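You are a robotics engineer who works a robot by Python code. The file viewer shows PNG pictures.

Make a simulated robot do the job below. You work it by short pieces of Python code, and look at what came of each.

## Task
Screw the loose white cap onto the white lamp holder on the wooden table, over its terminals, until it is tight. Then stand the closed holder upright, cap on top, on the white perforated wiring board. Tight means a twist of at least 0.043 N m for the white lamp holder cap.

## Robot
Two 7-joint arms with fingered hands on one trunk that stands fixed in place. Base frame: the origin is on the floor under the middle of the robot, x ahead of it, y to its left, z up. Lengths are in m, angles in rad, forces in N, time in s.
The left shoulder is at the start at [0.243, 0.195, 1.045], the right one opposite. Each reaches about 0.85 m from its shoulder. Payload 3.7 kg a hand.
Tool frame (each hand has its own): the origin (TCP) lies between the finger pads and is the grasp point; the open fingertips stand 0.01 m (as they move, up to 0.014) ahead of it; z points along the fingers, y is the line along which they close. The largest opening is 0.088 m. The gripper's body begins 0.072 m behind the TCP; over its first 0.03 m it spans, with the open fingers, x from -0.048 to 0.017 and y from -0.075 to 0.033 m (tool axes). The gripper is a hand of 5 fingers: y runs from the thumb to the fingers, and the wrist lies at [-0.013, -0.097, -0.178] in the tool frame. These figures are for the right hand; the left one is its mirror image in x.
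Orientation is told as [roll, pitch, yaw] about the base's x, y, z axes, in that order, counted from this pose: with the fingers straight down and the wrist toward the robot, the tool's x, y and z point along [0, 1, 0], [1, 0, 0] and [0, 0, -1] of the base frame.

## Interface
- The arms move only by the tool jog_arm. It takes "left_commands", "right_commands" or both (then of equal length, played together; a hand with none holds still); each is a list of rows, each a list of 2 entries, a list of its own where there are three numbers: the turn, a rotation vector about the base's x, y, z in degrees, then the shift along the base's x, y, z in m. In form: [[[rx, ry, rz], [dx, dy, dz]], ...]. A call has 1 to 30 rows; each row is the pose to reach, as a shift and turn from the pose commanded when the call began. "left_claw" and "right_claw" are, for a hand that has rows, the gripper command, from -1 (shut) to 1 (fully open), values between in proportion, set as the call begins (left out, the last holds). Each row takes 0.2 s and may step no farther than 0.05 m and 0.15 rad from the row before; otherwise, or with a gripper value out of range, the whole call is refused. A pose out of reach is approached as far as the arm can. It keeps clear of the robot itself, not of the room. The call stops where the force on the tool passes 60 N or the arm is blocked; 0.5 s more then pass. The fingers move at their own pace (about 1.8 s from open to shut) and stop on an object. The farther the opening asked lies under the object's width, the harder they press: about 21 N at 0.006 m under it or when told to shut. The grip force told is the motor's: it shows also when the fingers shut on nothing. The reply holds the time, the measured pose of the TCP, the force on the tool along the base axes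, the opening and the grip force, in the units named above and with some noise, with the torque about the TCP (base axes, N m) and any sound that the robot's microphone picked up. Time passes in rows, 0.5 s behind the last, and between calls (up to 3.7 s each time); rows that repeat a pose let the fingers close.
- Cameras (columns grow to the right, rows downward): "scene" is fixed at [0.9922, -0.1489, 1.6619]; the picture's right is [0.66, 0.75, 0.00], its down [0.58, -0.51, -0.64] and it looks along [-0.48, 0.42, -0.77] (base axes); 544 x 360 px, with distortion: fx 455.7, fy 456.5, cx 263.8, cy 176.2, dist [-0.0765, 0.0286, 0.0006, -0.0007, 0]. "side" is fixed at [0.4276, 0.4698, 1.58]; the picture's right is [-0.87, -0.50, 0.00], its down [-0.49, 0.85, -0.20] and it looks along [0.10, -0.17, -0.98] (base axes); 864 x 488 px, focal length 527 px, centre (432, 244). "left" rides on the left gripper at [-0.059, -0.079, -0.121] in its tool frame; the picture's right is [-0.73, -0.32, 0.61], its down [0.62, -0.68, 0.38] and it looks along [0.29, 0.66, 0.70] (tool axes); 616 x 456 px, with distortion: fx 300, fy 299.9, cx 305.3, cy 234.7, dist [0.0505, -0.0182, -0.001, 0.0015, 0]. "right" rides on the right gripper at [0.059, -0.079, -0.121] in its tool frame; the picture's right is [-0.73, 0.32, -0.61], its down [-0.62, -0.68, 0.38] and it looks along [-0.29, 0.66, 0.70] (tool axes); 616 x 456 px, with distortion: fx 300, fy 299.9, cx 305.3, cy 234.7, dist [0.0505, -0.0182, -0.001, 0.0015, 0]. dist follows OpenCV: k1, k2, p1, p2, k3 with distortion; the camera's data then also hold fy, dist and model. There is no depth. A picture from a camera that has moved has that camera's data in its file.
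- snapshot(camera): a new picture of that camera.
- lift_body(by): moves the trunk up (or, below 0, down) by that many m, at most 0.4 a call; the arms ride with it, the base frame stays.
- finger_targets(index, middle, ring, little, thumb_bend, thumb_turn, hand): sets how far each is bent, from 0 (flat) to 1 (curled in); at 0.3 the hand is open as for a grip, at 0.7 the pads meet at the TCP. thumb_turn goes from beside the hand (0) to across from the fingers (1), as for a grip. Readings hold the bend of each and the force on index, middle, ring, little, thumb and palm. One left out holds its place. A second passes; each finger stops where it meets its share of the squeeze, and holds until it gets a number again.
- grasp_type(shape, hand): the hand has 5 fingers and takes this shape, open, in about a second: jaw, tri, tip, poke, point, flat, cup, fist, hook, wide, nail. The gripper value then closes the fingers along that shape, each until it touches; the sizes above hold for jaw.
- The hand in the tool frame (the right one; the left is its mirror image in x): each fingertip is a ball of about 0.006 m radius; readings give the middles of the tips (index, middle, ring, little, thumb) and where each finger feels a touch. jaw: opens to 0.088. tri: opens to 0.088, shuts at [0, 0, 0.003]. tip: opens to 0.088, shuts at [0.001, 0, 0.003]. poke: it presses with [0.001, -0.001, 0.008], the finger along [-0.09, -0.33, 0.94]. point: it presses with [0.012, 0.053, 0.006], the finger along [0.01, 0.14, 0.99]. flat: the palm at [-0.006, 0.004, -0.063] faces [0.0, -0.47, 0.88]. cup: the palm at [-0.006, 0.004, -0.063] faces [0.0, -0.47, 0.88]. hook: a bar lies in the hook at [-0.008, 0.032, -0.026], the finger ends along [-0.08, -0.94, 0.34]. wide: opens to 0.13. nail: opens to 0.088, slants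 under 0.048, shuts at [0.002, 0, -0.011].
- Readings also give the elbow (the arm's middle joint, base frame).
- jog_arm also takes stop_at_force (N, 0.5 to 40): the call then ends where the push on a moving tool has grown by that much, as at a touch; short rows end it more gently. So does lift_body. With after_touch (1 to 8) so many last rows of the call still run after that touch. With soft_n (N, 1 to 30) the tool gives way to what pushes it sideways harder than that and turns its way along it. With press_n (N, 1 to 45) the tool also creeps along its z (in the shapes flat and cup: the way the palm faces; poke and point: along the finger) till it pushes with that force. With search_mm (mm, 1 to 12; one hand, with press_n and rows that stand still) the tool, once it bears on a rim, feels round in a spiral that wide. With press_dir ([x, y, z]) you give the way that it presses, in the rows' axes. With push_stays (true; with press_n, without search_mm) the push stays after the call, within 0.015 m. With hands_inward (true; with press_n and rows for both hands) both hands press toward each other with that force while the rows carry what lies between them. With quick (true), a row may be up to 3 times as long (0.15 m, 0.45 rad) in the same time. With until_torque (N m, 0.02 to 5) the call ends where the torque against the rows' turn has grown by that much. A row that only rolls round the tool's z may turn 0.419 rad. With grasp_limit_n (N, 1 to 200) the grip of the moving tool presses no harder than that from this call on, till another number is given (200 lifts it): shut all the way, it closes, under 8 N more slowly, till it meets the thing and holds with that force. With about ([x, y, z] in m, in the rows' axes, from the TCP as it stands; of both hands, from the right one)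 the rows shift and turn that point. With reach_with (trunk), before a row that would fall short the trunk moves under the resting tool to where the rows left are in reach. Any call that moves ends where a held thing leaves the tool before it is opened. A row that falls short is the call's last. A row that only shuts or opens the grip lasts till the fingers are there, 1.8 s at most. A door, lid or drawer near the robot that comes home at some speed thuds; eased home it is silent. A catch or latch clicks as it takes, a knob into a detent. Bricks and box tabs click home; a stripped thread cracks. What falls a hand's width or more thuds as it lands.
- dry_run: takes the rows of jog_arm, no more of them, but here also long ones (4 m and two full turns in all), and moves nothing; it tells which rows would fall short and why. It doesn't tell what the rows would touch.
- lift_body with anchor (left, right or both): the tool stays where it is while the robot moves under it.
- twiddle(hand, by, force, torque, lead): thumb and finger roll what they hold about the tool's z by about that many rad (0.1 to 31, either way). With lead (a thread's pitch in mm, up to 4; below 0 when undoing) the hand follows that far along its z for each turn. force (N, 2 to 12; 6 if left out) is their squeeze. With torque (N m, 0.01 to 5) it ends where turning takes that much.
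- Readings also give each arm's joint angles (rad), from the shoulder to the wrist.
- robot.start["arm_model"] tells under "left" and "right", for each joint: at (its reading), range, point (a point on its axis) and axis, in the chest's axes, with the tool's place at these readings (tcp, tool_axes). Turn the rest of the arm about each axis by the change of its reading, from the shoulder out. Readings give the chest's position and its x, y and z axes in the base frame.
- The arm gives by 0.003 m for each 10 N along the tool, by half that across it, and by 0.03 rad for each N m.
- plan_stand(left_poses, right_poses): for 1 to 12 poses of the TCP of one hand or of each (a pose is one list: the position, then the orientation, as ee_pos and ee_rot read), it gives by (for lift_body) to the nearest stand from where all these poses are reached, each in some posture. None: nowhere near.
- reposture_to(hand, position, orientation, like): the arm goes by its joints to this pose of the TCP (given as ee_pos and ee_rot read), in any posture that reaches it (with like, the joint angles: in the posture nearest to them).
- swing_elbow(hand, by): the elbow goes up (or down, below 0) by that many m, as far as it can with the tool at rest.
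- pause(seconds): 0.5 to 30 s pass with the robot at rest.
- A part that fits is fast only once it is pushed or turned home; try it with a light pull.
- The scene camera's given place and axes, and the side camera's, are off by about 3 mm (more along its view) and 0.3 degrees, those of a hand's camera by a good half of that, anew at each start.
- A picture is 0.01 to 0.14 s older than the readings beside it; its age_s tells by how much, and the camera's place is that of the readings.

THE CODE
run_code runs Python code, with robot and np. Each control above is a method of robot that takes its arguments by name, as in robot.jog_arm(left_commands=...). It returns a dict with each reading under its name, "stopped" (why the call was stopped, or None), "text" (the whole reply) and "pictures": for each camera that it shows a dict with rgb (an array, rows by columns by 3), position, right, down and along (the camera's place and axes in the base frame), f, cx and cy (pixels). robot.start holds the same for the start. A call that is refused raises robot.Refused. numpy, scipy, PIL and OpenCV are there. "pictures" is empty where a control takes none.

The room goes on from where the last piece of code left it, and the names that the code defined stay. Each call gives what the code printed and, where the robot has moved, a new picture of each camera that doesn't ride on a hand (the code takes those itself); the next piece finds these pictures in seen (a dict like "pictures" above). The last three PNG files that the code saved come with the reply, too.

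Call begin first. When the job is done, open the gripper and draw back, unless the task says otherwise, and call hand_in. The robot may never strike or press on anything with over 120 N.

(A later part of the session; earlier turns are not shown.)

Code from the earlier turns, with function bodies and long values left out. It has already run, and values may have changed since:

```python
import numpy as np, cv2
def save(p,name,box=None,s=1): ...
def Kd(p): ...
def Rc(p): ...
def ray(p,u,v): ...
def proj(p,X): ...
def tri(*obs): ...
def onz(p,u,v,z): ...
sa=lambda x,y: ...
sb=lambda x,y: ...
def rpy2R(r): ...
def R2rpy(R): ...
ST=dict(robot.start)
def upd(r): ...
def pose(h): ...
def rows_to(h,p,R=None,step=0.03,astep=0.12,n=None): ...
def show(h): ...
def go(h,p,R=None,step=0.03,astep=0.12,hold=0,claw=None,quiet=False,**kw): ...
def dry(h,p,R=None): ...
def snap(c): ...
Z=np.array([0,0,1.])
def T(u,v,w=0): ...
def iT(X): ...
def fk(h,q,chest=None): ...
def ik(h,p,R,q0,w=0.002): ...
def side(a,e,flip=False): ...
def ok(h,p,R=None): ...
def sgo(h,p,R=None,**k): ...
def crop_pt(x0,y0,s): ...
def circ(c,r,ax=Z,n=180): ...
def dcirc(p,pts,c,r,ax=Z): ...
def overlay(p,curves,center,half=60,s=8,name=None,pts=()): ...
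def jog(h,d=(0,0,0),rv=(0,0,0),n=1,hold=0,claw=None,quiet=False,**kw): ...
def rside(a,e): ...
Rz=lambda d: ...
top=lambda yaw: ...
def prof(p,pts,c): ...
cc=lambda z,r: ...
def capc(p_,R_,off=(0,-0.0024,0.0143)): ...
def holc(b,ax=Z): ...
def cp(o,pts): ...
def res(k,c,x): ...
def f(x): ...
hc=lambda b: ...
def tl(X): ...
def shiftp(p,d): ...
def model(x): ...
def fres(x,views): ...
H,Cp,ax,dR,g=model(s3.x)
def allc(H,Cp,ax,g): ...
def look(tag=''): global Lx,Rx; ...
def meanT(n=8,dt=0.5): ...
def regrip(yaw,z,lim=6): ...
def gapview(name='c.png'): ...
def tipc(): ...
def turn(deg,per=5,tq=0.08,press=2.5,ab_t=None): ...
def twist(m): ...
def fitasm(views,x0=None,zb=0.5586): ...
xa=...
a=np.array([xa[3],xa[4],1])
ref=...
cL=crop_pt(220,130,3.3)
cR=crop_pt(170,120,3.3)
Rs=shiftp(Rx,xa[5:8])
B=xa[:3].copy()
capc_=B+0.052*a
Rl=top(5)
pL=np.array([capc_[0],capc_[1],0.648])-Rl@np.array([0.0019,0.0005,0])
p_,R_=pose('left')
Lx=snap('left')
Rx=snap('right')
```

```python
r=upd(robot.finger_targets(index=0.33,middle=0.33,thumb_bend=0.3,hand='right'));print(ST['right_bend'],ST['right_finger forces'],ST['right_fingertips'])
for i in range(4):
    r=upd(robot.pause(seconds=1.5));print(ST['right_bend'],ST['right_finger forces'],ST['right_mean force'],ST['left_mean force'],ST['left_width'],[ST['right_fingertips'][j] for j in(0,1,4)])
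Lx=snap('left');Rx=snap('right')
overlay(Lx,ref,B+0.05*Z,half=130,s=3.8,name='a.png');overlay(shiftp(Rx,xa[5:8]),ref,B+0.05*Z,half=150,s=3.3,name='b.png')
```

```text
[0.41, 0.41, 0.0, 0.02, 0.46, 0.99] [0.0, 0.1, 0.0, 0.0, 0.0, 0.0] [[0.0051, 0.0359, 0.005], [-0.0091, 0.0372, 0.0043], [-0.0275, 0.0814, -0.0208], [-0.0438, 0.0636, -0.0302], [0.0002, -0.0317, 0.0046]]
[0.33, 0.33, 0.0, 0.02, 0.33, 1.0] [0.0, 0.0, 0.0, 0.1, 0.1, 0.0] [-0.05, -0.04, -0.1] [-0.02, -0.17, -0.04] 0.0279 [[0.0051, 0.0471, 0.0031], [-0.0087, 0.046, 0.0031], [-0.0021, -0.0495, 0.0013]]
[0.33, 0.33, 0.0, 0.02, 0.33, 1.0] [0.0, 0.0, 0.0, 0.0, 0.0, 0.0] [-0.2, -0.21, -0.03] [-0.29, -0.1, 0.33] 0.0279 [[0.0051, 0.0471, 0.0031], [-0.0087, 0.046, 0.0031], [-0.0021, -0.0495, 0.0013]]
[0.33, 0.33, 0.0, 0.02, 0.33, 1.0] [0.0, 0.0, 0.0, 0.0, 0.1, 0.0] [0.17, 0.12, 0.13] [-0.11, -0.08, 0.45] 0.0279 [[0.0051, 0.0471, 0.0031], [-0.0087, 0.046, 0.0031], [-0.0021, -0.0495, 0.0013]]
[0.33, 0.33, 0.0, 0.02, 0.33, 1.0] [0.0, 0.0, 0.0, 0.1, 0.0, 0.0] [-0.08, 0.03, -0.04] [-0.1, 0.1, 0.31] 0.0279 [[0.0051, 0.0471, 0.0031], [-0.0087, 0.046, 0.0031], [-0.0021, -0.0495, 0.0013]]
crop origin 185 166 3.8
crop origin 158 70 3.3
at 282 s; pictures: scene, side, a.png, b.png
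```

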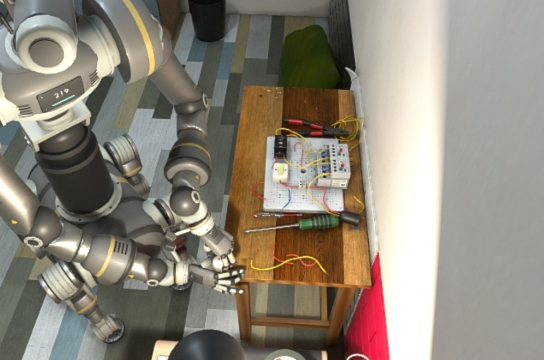

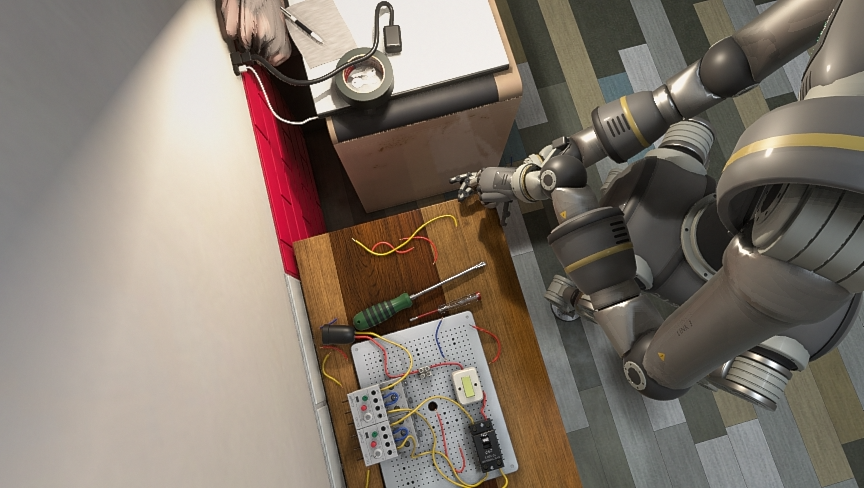

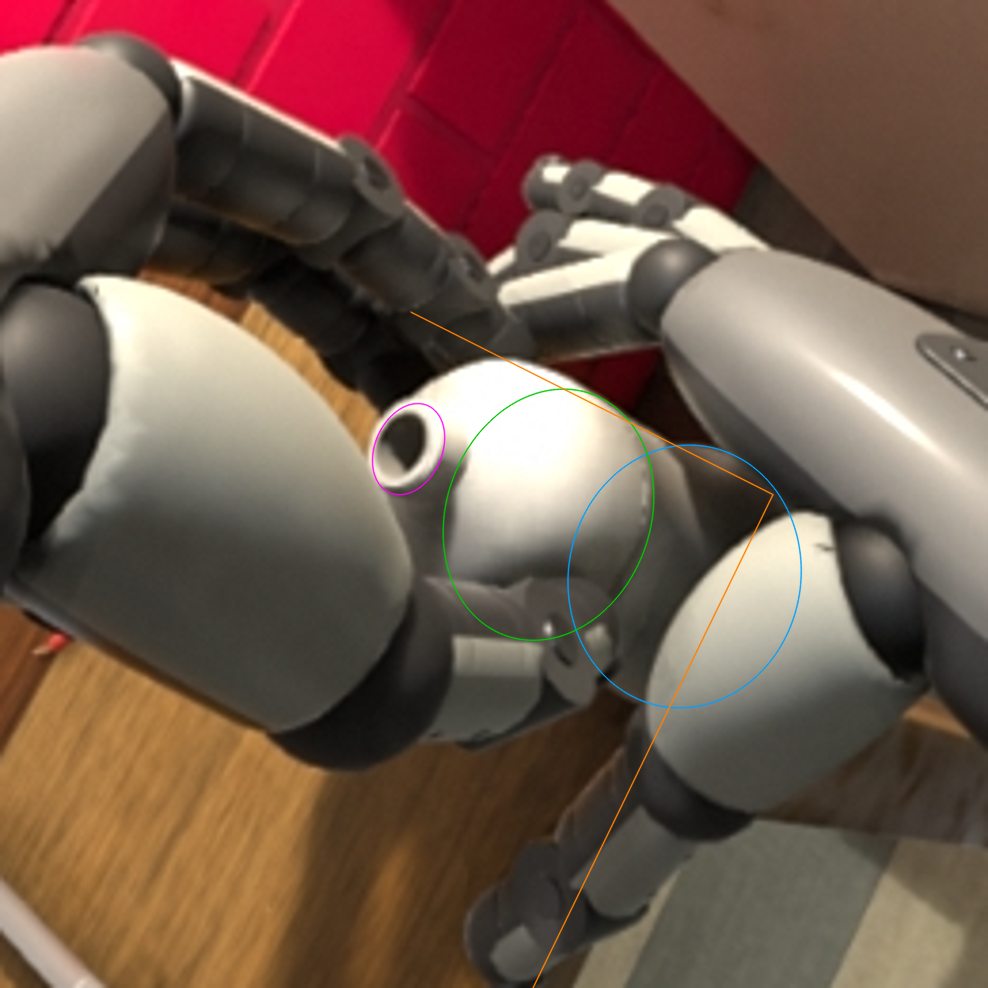

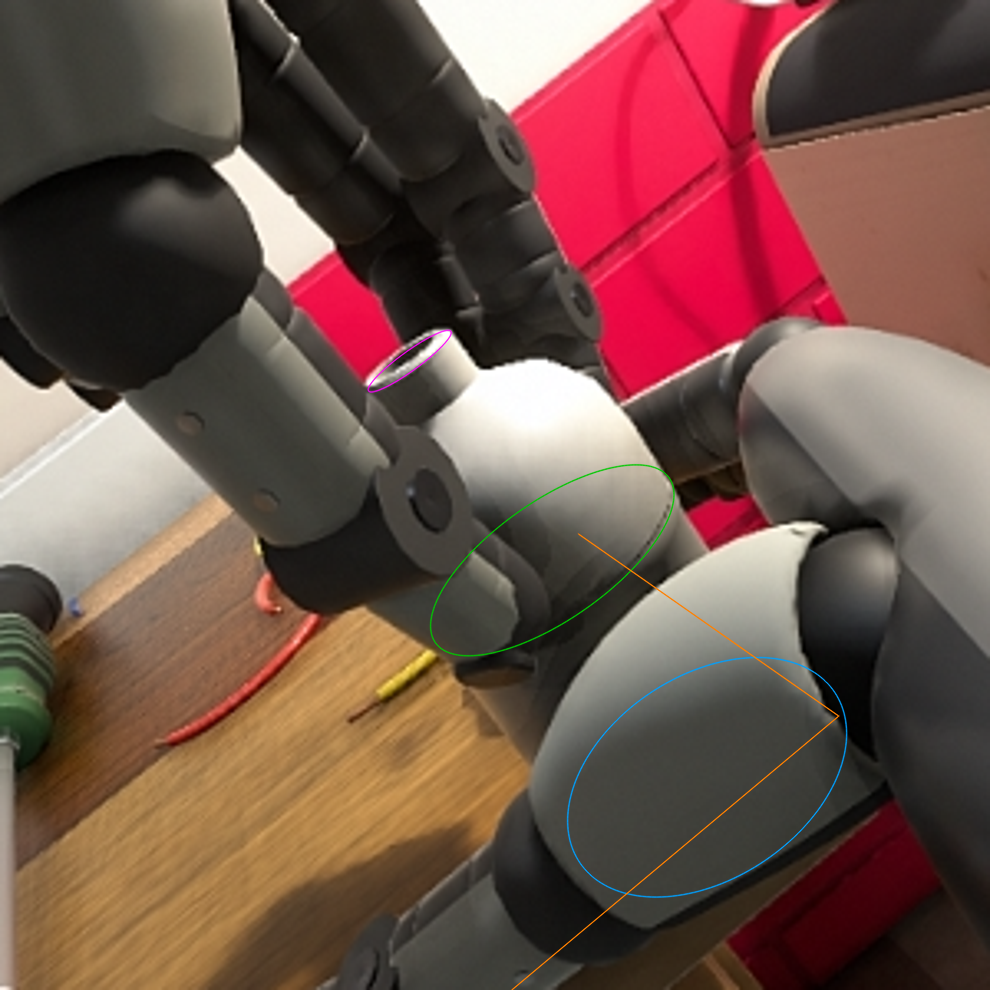

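```python
jog('left',(0,0.002,0.003),n=3,hold=2);print(ST.get('left_mean force'))
jog('left',(0,0.034,0),n=8,hold=1,stop_at_force=2.5)
p_,R_=pose('right')
jog('right',(0,-0.004,0.003),rv=(0,2,0),n=3,hold=1)
jog('left',(0,0,-0.005),n=10,stop_at_force=1.5)
r=upd(robot.pause(seconds=1));print(ST['left_mean force'],ST['left_fingertips'])
p_,R_=pose('left');c=p_+R_@np.array([0.0019,0.0011,0]);Hn=np.array([c[0],c[1],0.559]);print(Hn)
ref=[circ(Hn,.0212),circ(Hn+.0398*Z,.0178),circ(Hn+.0696*Z,.0058)]
Lx=snap('left');Rx=snap('right')
overlay(Lx,ref,Hn+0.04*Z,half=100,s=4.8,name='a.png');overlay(shiftp(Rx,dR),ref,Hn+0.04*Z,half=100,s=4.8,name='b.png')
```

```text
left pos [0.4813, 0.152, 0.6155] rot [0.002, 0.0, 0.263] F [-0.1, -0.2, 0.1] T [0.0, -0.01, 0.0] w 0.0279 g 5.0 ff [1.7, 3.0, 0.0, 0.0, 4.7, 0.1] 
   q [0.269, 0.482, -0.62, 1.984, -0.297, -1.208, 1.094] elbow [0.1454, 0.3339, 0.8275] stopped None
  >> left joints allow a turn about the tool's z of: [5.061, -2.094]
[0.1, -0.18, -0.03]
left pos [0.4809, 0.1862, 0.6172] rot [0.002, 0.0, 0.263] F [0.2, -0.2, 0.1] T [-0.02, -0.03, 0.02] w 0.0278 g 5.2 ff [1.7, 3.0, 0.1, 0.0, 4.7, 0.0] 
   q [0.237, 0.562, -0.56, 2.0, -0.23, -1.155, 1.089] elbow [0.1397, 0.3616, 0.8431] stopped None
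  >> left joints allow a turn about the tool's z of: [5.061, -2.269]
right pos [0.4808, 0.1812, 0.5797] rot [1.36, -0.036, -0.006] F [-0.2, -0.4, 0.9] T [-0.02, 0.0, 0.02] w 0.0815 g 0.1 ff [0.0, 0.1, 0.0, 0.0, 0.1, 0.0] 
   q [0.546, -0.003, -0.918, 0.888, 0.003, 0.475, 1.489] elbow [0.2296, -0.1724, 0.8023] stopped None
  >> right joints allow a turn about the tool's z of: [2.793, -0.349]
left pos [0.4819, 0.1862, 0.6112] rot [0.002, 0.0, 0.263] F [-0.2, 0.6, 0.3] T [0.03, -0.03, 0.01] w 0.0279 g 5.1 ff [1.8, 3.2, 0.0, 0.0, 4.9, 0.0] 
   q [0.237, 0.557, -0.562, 1.986, -0.236, -1.143, 1.091] elbow [0.1417, 0.3572, 0.8424] stopped stopped in row 10 (left hand): the force on the tool changed by as much as was asked; the commanded pose now lies on the row's line, as far along as the tool got
  >> left joints allow a turn about the tool's z of: [1.396, -2.269]
  >> stopped in row 10 (left hand): the force on the tool changed by as much as was asked; the commanded pose now lies on the row's line, as far along as the tool got
[-0.34, 0.01, 0.36] [[-0.0064, 0.0187, 0.004], [0.0068, 0.0189, 0.0034], [0.0212, -0.0041, -0.0541], [0.0319, -0.006, -0.0579], [-0.0014, -0.0236, 0.0016]]
[0.4825 0.1884 0.559 ]
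crop origin 229 197 4.8
crop origin 162 158 4.8
at 290 s; pictures: scene, side, a.png, b.png
```

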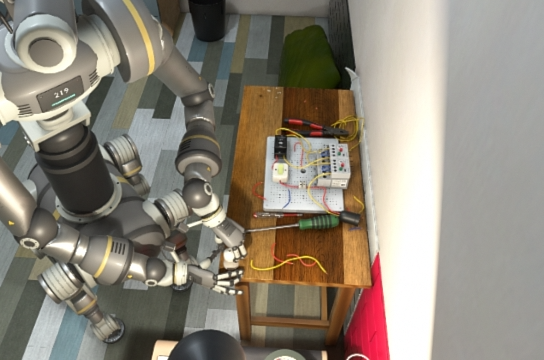

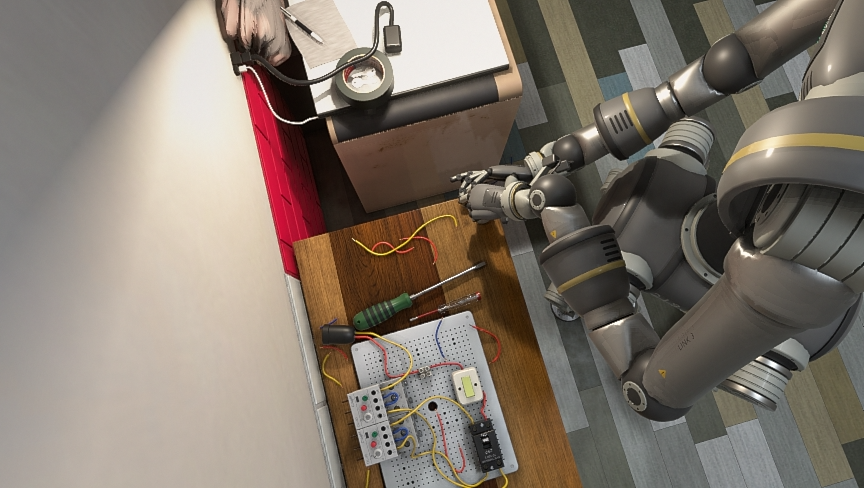

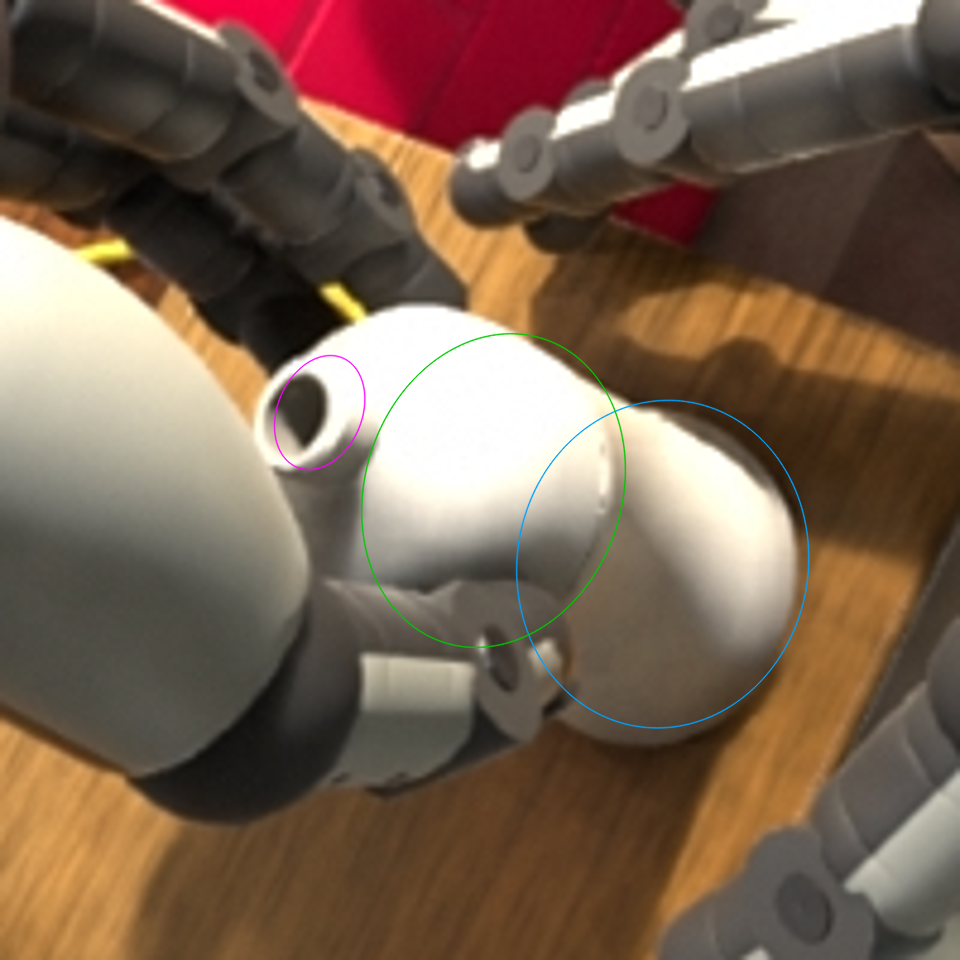

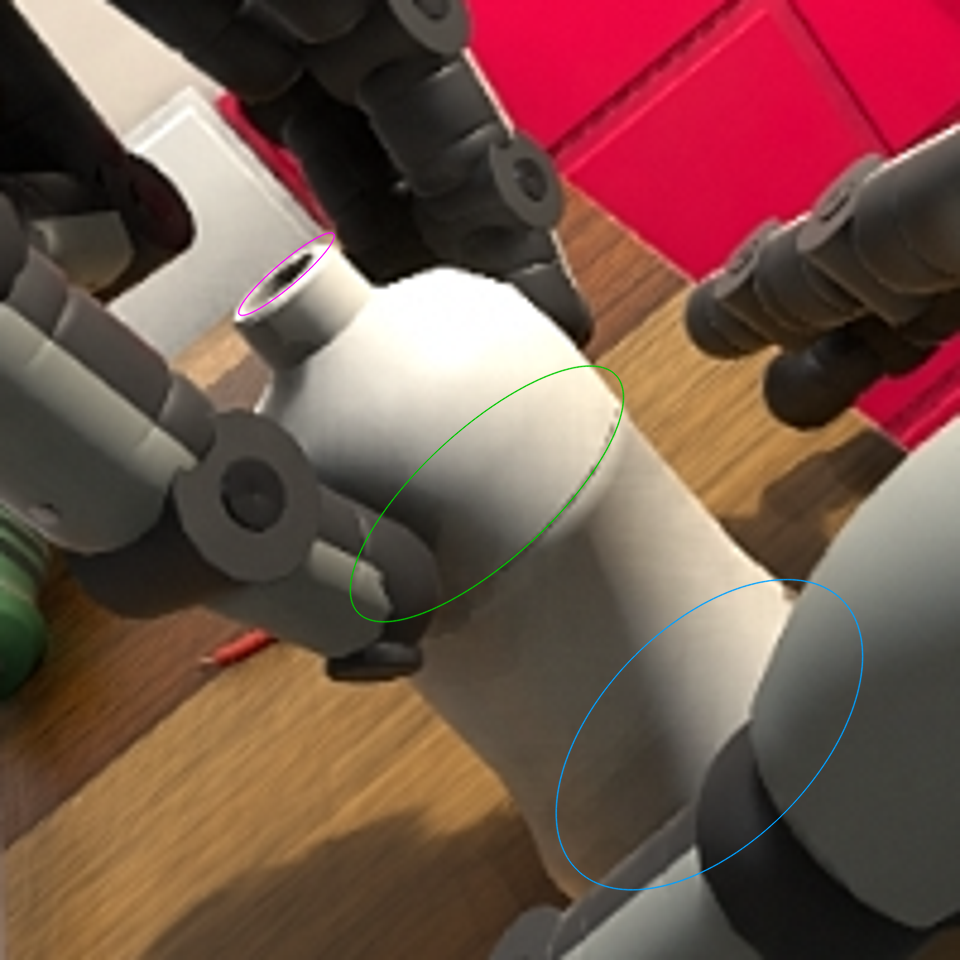

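```python
def rep(): print(ST['right_bend'],ST['right_finger forces'],ST['right_mean force'],ST['left_mean force'],ST['left_finger forces'],[ST['right_fingertips'][j] for j in(0,1,4)],ST['stopped'])
r=upd(robot.finger_targets(index=0.49,middle=0.48,thumb_bend=0.5,hand='right'));rep()
r=upd(robot.pause(seconds=1));rep()
r=upd(robot.finger_targets(index=0.63,middle=0.61,thumb_bend=0.62,hand='right'));rep()
r=upd(robot.pause(seconds=1.5));rep();print(ST.get('right_touch'))
Lx=snap('left');Rx=snap('right')
overlay(Lx,ref,Hn+0.04*Z,half=100,s=4.8,name='a.png');overlay(shiftp(Rx,dR),ref,Hn+0.04*Z,half=100,s=4.8,name='b.png')
```

```text
[0.42, 0.48, 0.0, 0.02, 0.34, 0.98] [0.1, 0.1, 0.1, 0.0, 0.0, 0.0] [0.35, 0.0, 0.15] [-0.08, 0.07, 0.19] [1.9, 3.3, 0.0, 0.0, 4.8, 0.0] [[0.0053, 0.0359, 0.0034], [-0.01, 0.0306, 0.0027], [0.0, -0.0403, 0.0029]] None
[0.49, 0.48, 0.0, 0.02, 0.46, 0.98] [0.0, 0.1, 0.0, 0.0, 0.1, 0.0] [-0.12, 0.25, 0.34] [-0.12, 0.2, 0.3] [1.8, 3.2, 0.1, 0.0, 4.8, 0.0] [[0.0051, 0.0297, 0.0034], [-0.01, 0.0306, 0.0027], [0.001, -0.0296, 0.0022]] None
[0.54, 0.54, 0.0, 0.02, 0.63, 0.97] [4.4, 4.5, 0.1, 0.0, 11.8, 0.0] [-2.03, -0.49, -0.17] [1.83, 0.6, -0.11] [3.9, 5.5, 0.0, 0.0, 5.5, 0.0] [[0.0051, 0.0222, 0.0053], [-0.0096, 0.0222, 0.0051], [0.0037, -0.0205, 0.004]] None
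[0.54, 0.54, 0.0, 0.02, 0.63, 0.98] [4.4, 4.5, 0.0, 0.0, 12.0, 0.0] [-2.9, -1.31, -0.02] [2.95, 1.11, 0.07] [4.0, 5.0, 0.0, 0.1, 5.3, 0.1] [[0.0051, 0.0222, 0.0053], [-0.0096, 0.0222, 0.0051], [0.0037, -0.0205, 0.004]] None
[[0.005, 0.0174, 0.0052], [-0.0092, 0.0181, 0.006], None, None, [0.003, -0.0173, 0.0053]]
crop origin 229 198 4.8
crop origin 163 157 4.8
at 295 s; pictures: scene, side, a.png, b.png
```

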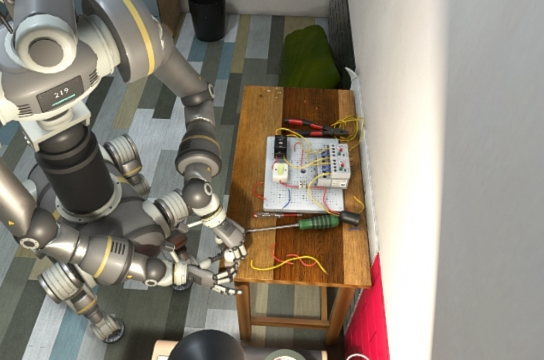

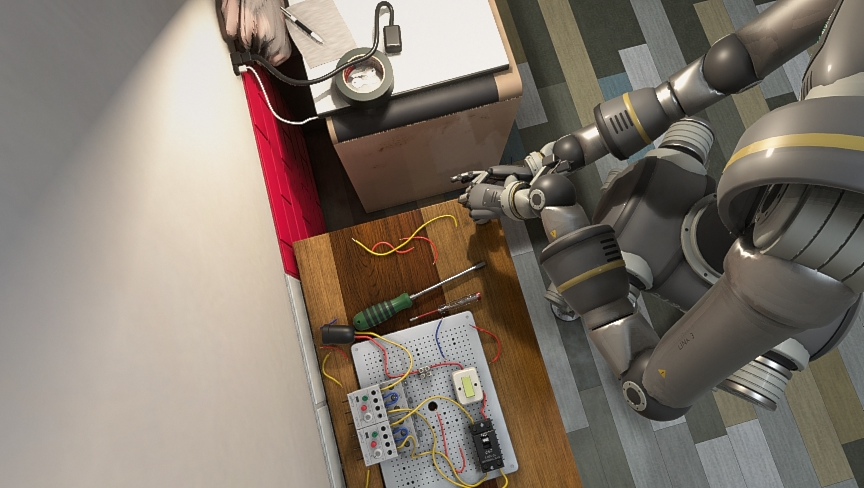

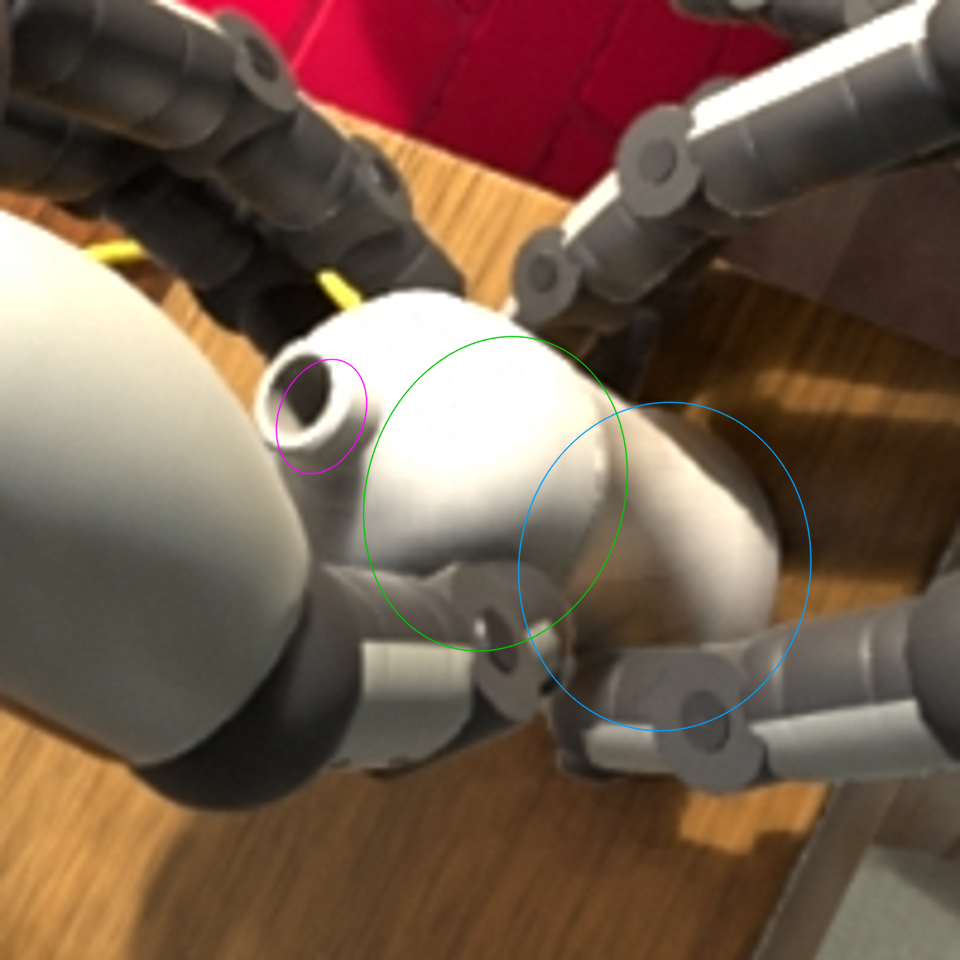

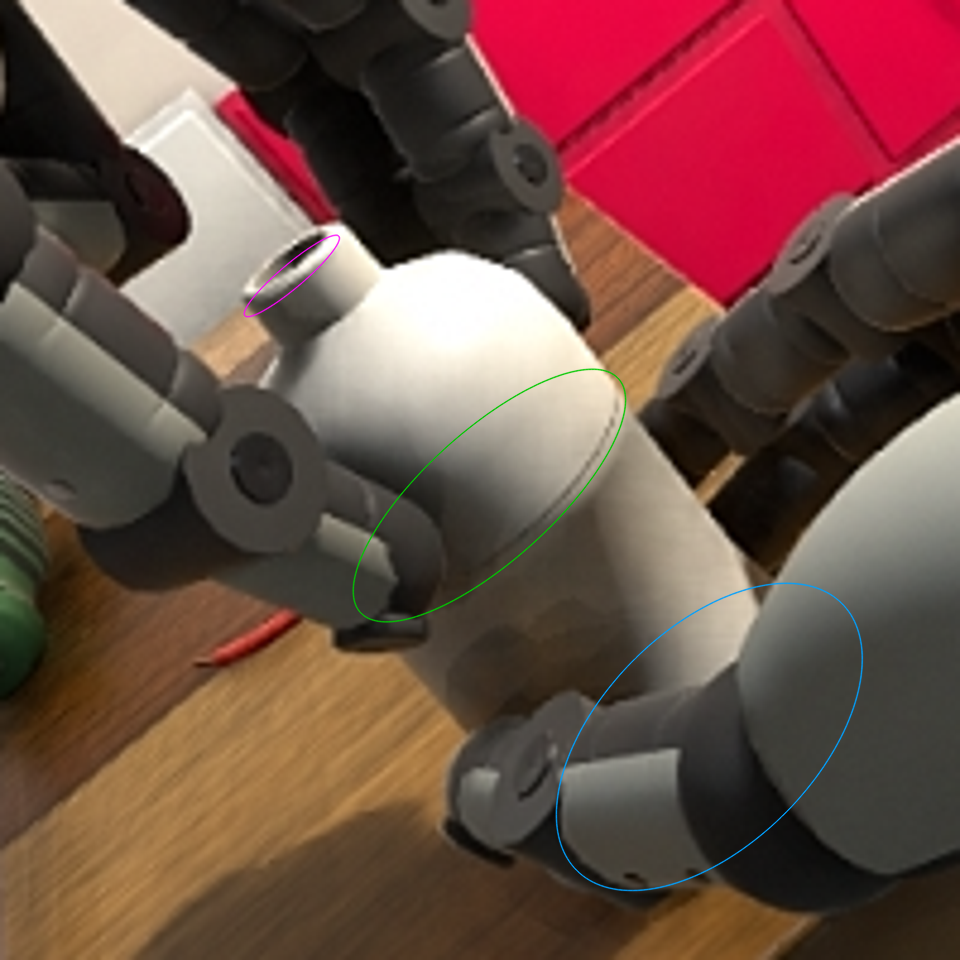

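```python
for k in range(3):
    F=np.array(ST['left_mean force'])
    if np.linalg.norm(F[:2])<0.7:break
    jog('right',(-F[0]*0.00055,-F[1]*0.00055,0),n=2,hold=2,quiet=True)
    r=upd(robot.pause(seconds=0.7));rep()
m0=meanT(8)
for k in range(6):
    r=turn(3,per=1,tq=None,press=None,ab_t=np.array([0,tipc()[1],0]))
    if r['stopped'] or ST['left_width']<0.02: break
    m=meanT(10);print('TWIST',round(twist(m),3),ST['left_fingertips'][4],ST['right_fingertips'][4],ST['right_finger forces'])
    if twist(m)>0.068:break
look()
```

```text
>> right joints allow a turn about the tool's z of: [2.793, -0.349]
[0.54, 0.54, 0.0, 0.02, 0.63, 0.98] [4.5, 4.7, 0.1, 0.0, 11.5, 0.0] [-2.51, -0.95, -0.33] [2.46, 0.92, 0.52] [3.9, 4.6, 0.0, 0.0, 5.3, 0.0] [[0.0051, 0.0222, 0.0053], [-0.0096, 0.0222, 0.0051], [0.0037, -0.0205, 0.004]] None
  >> right joints allow a turn about the tool's z of: [2.793, -0.349]
[0.54, 0.54, 0.0, 0.02, 0.63, 0.98] [4.7, 5.0, 0.0, 0.1, 11.0, 0.1] [-1.47, -0.02, 0.11] [1.49, 0.17, 0.15] [2.9, 4.5, 0.0, 0.0, 5.9, 0.0] [[0.0051, 0.0222, 0.0053], [-0.0096, 0.0222, 0.0051], [0.0037, -0.0205, 0.004]] None
  >> right joints allow a turn about the tool's z of: [2.793, -0.349]
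[0.54, 0.54, 0.0, 0.02, 0.63, 0.98] [5.4, 5.2, 0.0, 0.0, 10.8, 0.0] [-0.66, -0.76, 0.19] [0.79, 1.01, 1.43] [1.6, 4.0, 0.1, 0.0, 4.9, 0.1] [[0.0051, 0.0222, 0.0053], [-0.01, 0.0227, 0.0049], [0.0037, -0.0205, 0.004]] None
Tl [ 0.     0.02  -0.038] Tr [ 0.002 -0.061  0.022] Fl [0.74 0.69 1.18] Fr [-0.61 -0.77  0.03] sd [0.015 0.022]
about [ 0.     -0.0005  0.    ] centre [0.4811 0.1859 0.6124]
left pos [0.4803, 0.1885, 0.6133] rot [0.003, 0.0, 0.215] F [1.6, 0.7, -0.3] T [0.01, 0.03, -0.02] w 0.0272 g 4.6 ff [2.8, 3.5, 0.0, 0.0, 4.3, 0.0] 
   q [0.241, 0.581, -0.569, 1.991, -0.209, -1.117, 1.061] elbow [0.1437, 0.3644, 0.847] stopped None
  >> left joints allow a turn about the tool's z of: [5.061, -2.443]
turned 2.8 right T [-0.02, -0.08, 0.01] [5.0, 4.6, 0.1, 0.1, 10.5, 0.1]
Tl [ 0.009  0.024 -0.006] Tr [ 0.004 -0.076  0.003] Fl [1.17 0.2  0.13] Fr [-1.14 -0.24  0.15] sd [0.02 0.02]
TWIST -0.006 [-0.0001, -0.0229, 0.0035] [0.0037, -0.0198, 0.0042] [5.2, 4.6, 0.0, 0.0, 9.6, 0.1]
about [ 0.     -0.0011  0.    ] centre [0.4792 0.1884 0.6132]
left pos [0.4804, 0.1889, 0.6133] rot [-0.003, -0.003, 0.163] F [0.4, -0.2, 0.1] T [0.02, 0.05, 0.03] w 0.0271 g 5.4 ff [2.0, 3.2, 0.1, 0.1, 4.6, 0.0] 
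   q [0.244, 0.609, -0.578, 1.993, -0.18, -1.077, 1.033] elbow [0.1461, 0.371, 0.8502] stopped None
  >> left joints allow a turn about the tool's z of: [4.887, -2.443]
turned 3.1 right T [0.03, -0.05, 0.0] [5.2, 4.3, 0.0, 0.0, 9.0, 0.0]
Tl [-0.003  0.034  0.017] Tr [-0.01  -0.048 -0.003] Fl [0.83 0.15 0.15] Fr [-0.61 -0.07 -0.  ] sd [0.024 0.021]
TWIST 0.017 [-0.0004, -0.0223, 0.0022] [0.0054, -0.0197, 0.0046] [5.3, 4.3, 0.1, 0.0, 9.1, 0.0]
about [ 0.     -0.0008  0.    ] centre [0.4797 0.1888 0.6133]
left pos [0.4808, 0.1881, 0.6136] rot [-0.002, -0.002, 0.107] F [1.4, 1.3, -0.7] T [0.02, 0.06, 0.04] w 0.0279 g 6.8 ff [2.5, 4.9, 0.0, 0.0, 6.2, 0.0] 
   q [0.253, 0.634, -0.59, 1.993, -0.148, -1.047, 1.0] elbow [0.1504, 0.375, 0.8537] stopped None
  >> left joints allow a turn about the tool's z of: [1.222, -2.443]
turned 3.2 right T [0.0, -0.05, -0.04] [5.8, 4.2, 0.0, 0.1, 9.3, 0.1]
Tl [0.001 0.015 0.036] Tr [ 0.009 -0.057 -0.034] Fl [1.05 1.22 0.34] Fr [-0.86 -1.    0.34] sd [0.01  0.013]
TWIST 0.036 [-0.001, -0.0205, 0.0027] [0.006, -0.0204, 0.0036] [5.6, 4.0, 0.0, 0.0, 9.4, 0.0]
about [ 0.     -0.0003  0.    ] centre [0.4808 0.1869 0.6124]
left pos [0.4812, 0.187, 0.6127] rot [0.002, -0.001, 0.056] F [1.4, 1.0, 0.5] T [0.0, 0.02, 0.1] w 0.0265 g 6.8 ff [2.3, 5.0, 0.0, 0.1, 6.4, 0.0] 
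   q [0.26, 0.658, -0.602, 1.993, -0.12, -1.016, 0.967] elbow [0.1508, 0.3873, 0.8592] stopped None
  >> left joints allow a turn about the tool's z of: [4.887, -2.443]
turned 2.9 right T [-0.01, -0.05, -0.09] [5.7, 3.8, 0.0, 0.0, 9.3, 0.0]
Tl [ 0.021 -0.009  0.058] Tr [ 0.012 -0.053 -0.058] Fl [1.36 1.36 0.82] Fr [-1.01 -1.3   0.72] sd [0.01 0.02]
TWIST 0.058 [-0.001, -0.0205, 0.0027] [0.0053, -0.0191, 0.0045] [5.7, 4.0, 0.0, 0.1, 9.5, 0.0]
about [ 0.     -0.0001  0.    ] centre [0.4811 0.1868 0.6127]
left pos [0.4807, 0.1866, 0.6122] rot [0.001, -0.003, 0.006] F [1.6, 1.8, 3.1] T [0.03, 0.02, 0.09] w 0.0266 g 7.4 ff [2.5, 5.6, 0.0, 0.1, 6.9, 0.0] 
   q [0.269, 0.681, -0.614, 1.991, -0.094, -0.981, 0.937] elbow [0.1526, 0.3889, 0.8613] stopped None
  >> left joints allow a turn about the tool's z of: [4.712, -2.618]
turned 2.9 right T [0.03, -0.11, -0.06] [5.6, 4.1, 0.0, 0.0, 9.2, 0.0]
Tl [ 0.007 -0.004  0.055] Tr [ 0.005 -0.068 -0.048] Fl [1.3  1.49 2.57] Fr [-1.12 -1.06  0.27] sd [0.035 0.028]
TWIST 0.057 [0.0, -0.0227, 0.0027] [0.0053, -0.0191, 0.0045] [5.1, 4.0, 0.0, 0.1, 9.3, 0.0]
about [ 0.     -0.0013  0.    ] centre [0.4797 0.1868 0.612 ]
left pos [0.4808, 0.1866, 0.6123] rot [0.003, -0.005, -0.047] F [0.6, 0.8, 0.3] T [0.01, 0.03, 0.06] w 0.0272 g 7.1 ff [2.6, 4.9, 0.1, 0.1, 6.7, 0.0] 
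   q [0.279, 0.705, -0.628, 1.99, -0.066, -0.949, 0.904] elbow [0.1561, 0.3967, 0.865] stopped None
  >> left joints allow a turn about the tool's z of: [1.047, -2.618]
turned 3.0 right T [0.03, -0.03, -0.06] [5.2, 4.2, 0.0, 0.0, 9.3, 0.1]
Tl [0.015 0.013 0.067] Tr [-0.005 -0.056 -0.065] Fl [1.19 1.07 0.32] Fr [-1.09 -1.06  0.43] sd [0.019 0.025]
TWIST 0.068 [-0.0003, -0.0208, 0.0013] [0.0053, -0.0191, 0.0045] [5.3, 4.2, 0.0, 0.0, 8.9, 0.0]
crop origin 245 216 5
crop origin 192 177 6
at 341 s; pictures: scene, side, a.png, b.png
```

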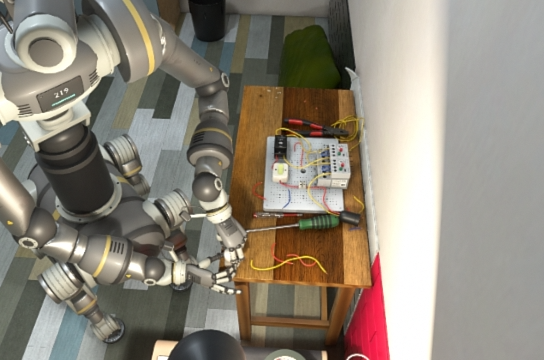

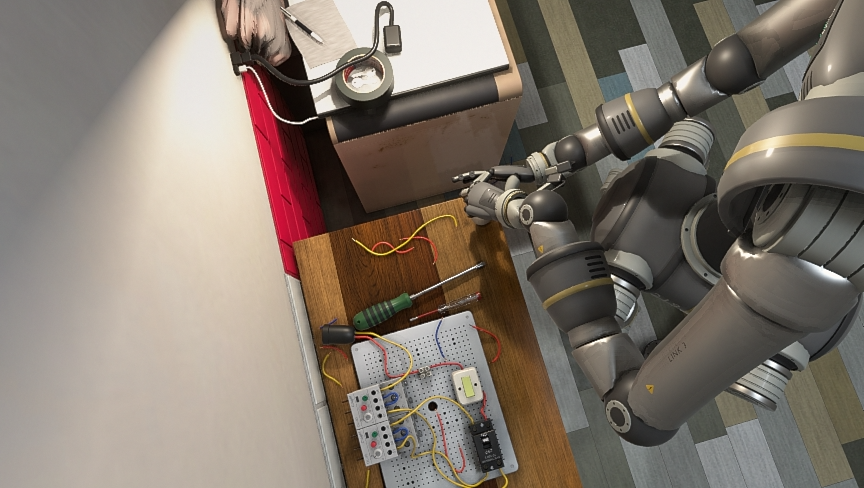

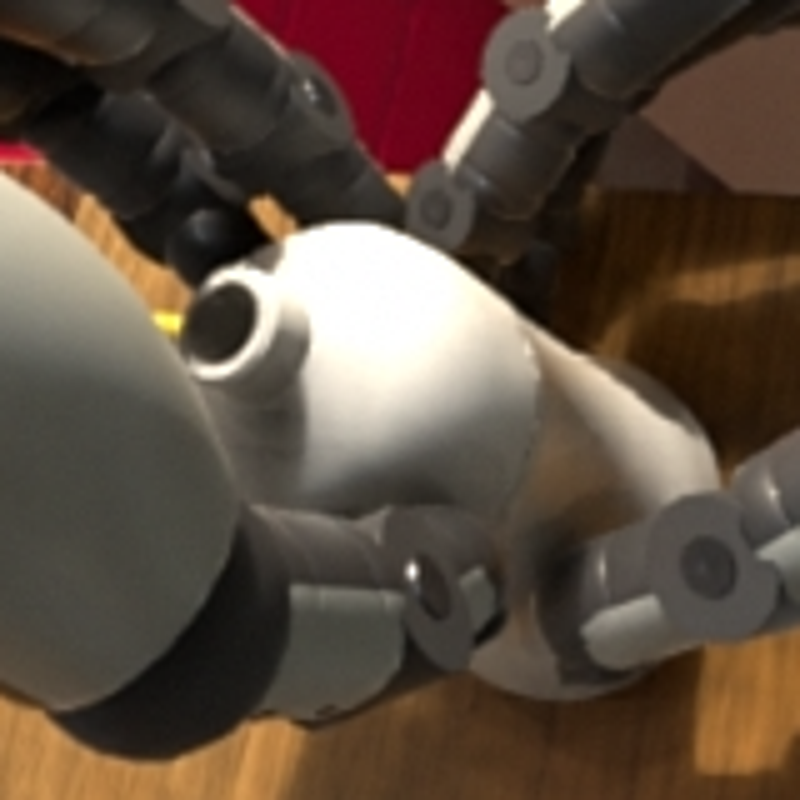

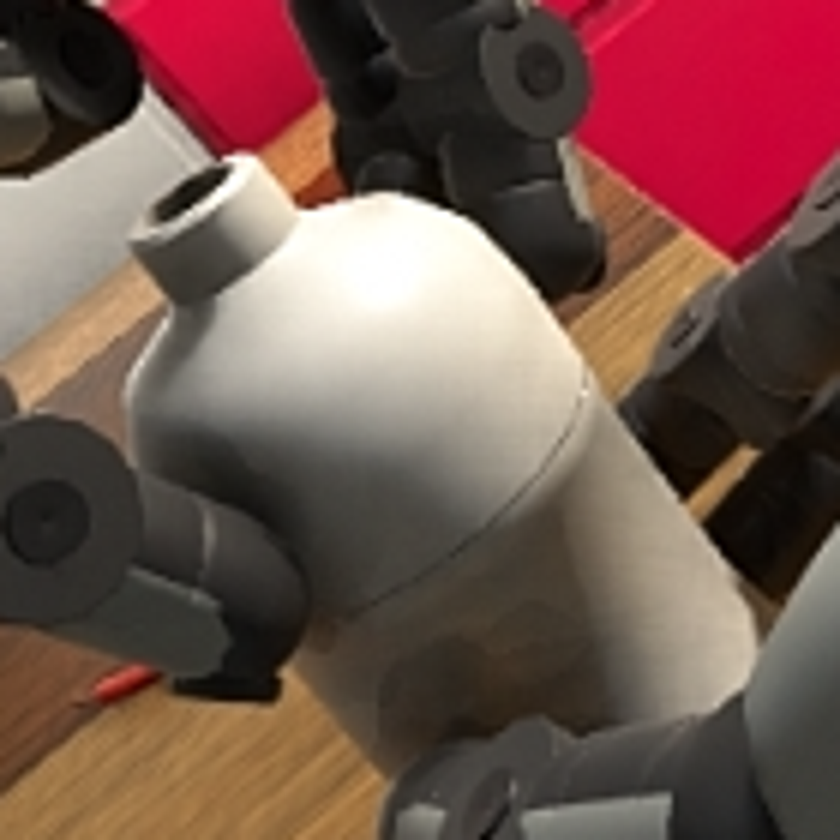

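```python
r=upd(robot.finger_targets(index=0.33,middle=0.33,thumb_bend=0.3,hand='right'));rep();print(ST['left_ft_torque'])
r=upd(robot.pause(seconds=1.5));rep();print(ST['left_ft_torque'],ST['left_width'])
assert max(ST['right_finger forces'])<0.5 and ST['left_width']>0.02
jog('right',(-0.005,-0.06,0.005),n=6,hold=1,stop_at_force=3)
Lx=snap('left');Rx=snap('right')
p_,R_=pose('left');c=p_+R_@np.array([0.0019,0.0011,0]);Hn=np.array([c[0],c[1],0.559]);print(Hn,ST['left_fingertips'])
ref=[circ(Hn,.0212),circ(Hn+.0398*Z,.0178),circ(Hn+.0696*Z,.0058)]
overlay(Lx,ref,Hn+0.04*Z,half=80,s=6,name='a.png');overlay(shiftp(Rx,dR),ref,Hn+0.04*Z,half=80,s=6,name='b.png')
Sx=snap('side');save(Sx,'c.png',(330,290,530,488),5)
```

```text
[0.35, 0.33, 0.0, 0.02, 0.35, 0.98] [0.0, 0.0, 0.1, 0.0, 0.0, 0.0] [-0.26, -0.19, -0.16] [0.15, 0.12, -0.22] [1.7, 3.7, 0.0, 0.0, 5.0, 0.0] [[0.0049, 0.0438, 0.0041], [-0.0096, 0.046, 0.0024], [-0.0017, -0.0504, 0.0015]] None
[-0.03, 0.01, 0.0]
[0.33, 0.33, 0.0, 0.02, 0.34, 0.99] [0.0, 0.0, 0.0, 0.0, 0.0, 0.0] [0.08, 0.01, -0.05] [0.03, -0.18, -0.29] [1.8, 3.8, 0.0, 0.0, 4.8, 0.0] [[0.0056, 0.0475, 0.0023], [-0.0096, 0.046, 0.0024], [-0.0015, -0.05, 0.0009]] None
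[0.01, 0.01, -0.02] 0.0274
right pos [0.4737, 0.1202, 0.5836] rot [1.361, -0.034, -0.006] F [0.3, 0.5, 1.1] T [-0.01, 0.01, 0.01] w 0.0825 g 0.1 ff [0.1, 0.0, 0.0, 0.0, 0.1, 0.0] 
   q [0.492, 0.178, -0.929, 1.089, 0.023, 0.45, 1.539] elbow [0.2102, -0.2318, 0.7994] stopped None
  >> right joints allow a turn about the tool's z of: [2.967, -0.698]
[0.482  0.1884 0.559 ] [[-0.0065, 0.0184, 0.0027], [0.0076, 0.0189, 0.0033], [0.0211, -0.005, -0.0541], [0.0315, -0.0052, -0.0585], [0.0005, -0.0217, 0.0029]]
crop origin 248 216 6
crop origin 128 194 6
at 346 s; pictures: scene, side, a.png, b.png, c.png
```

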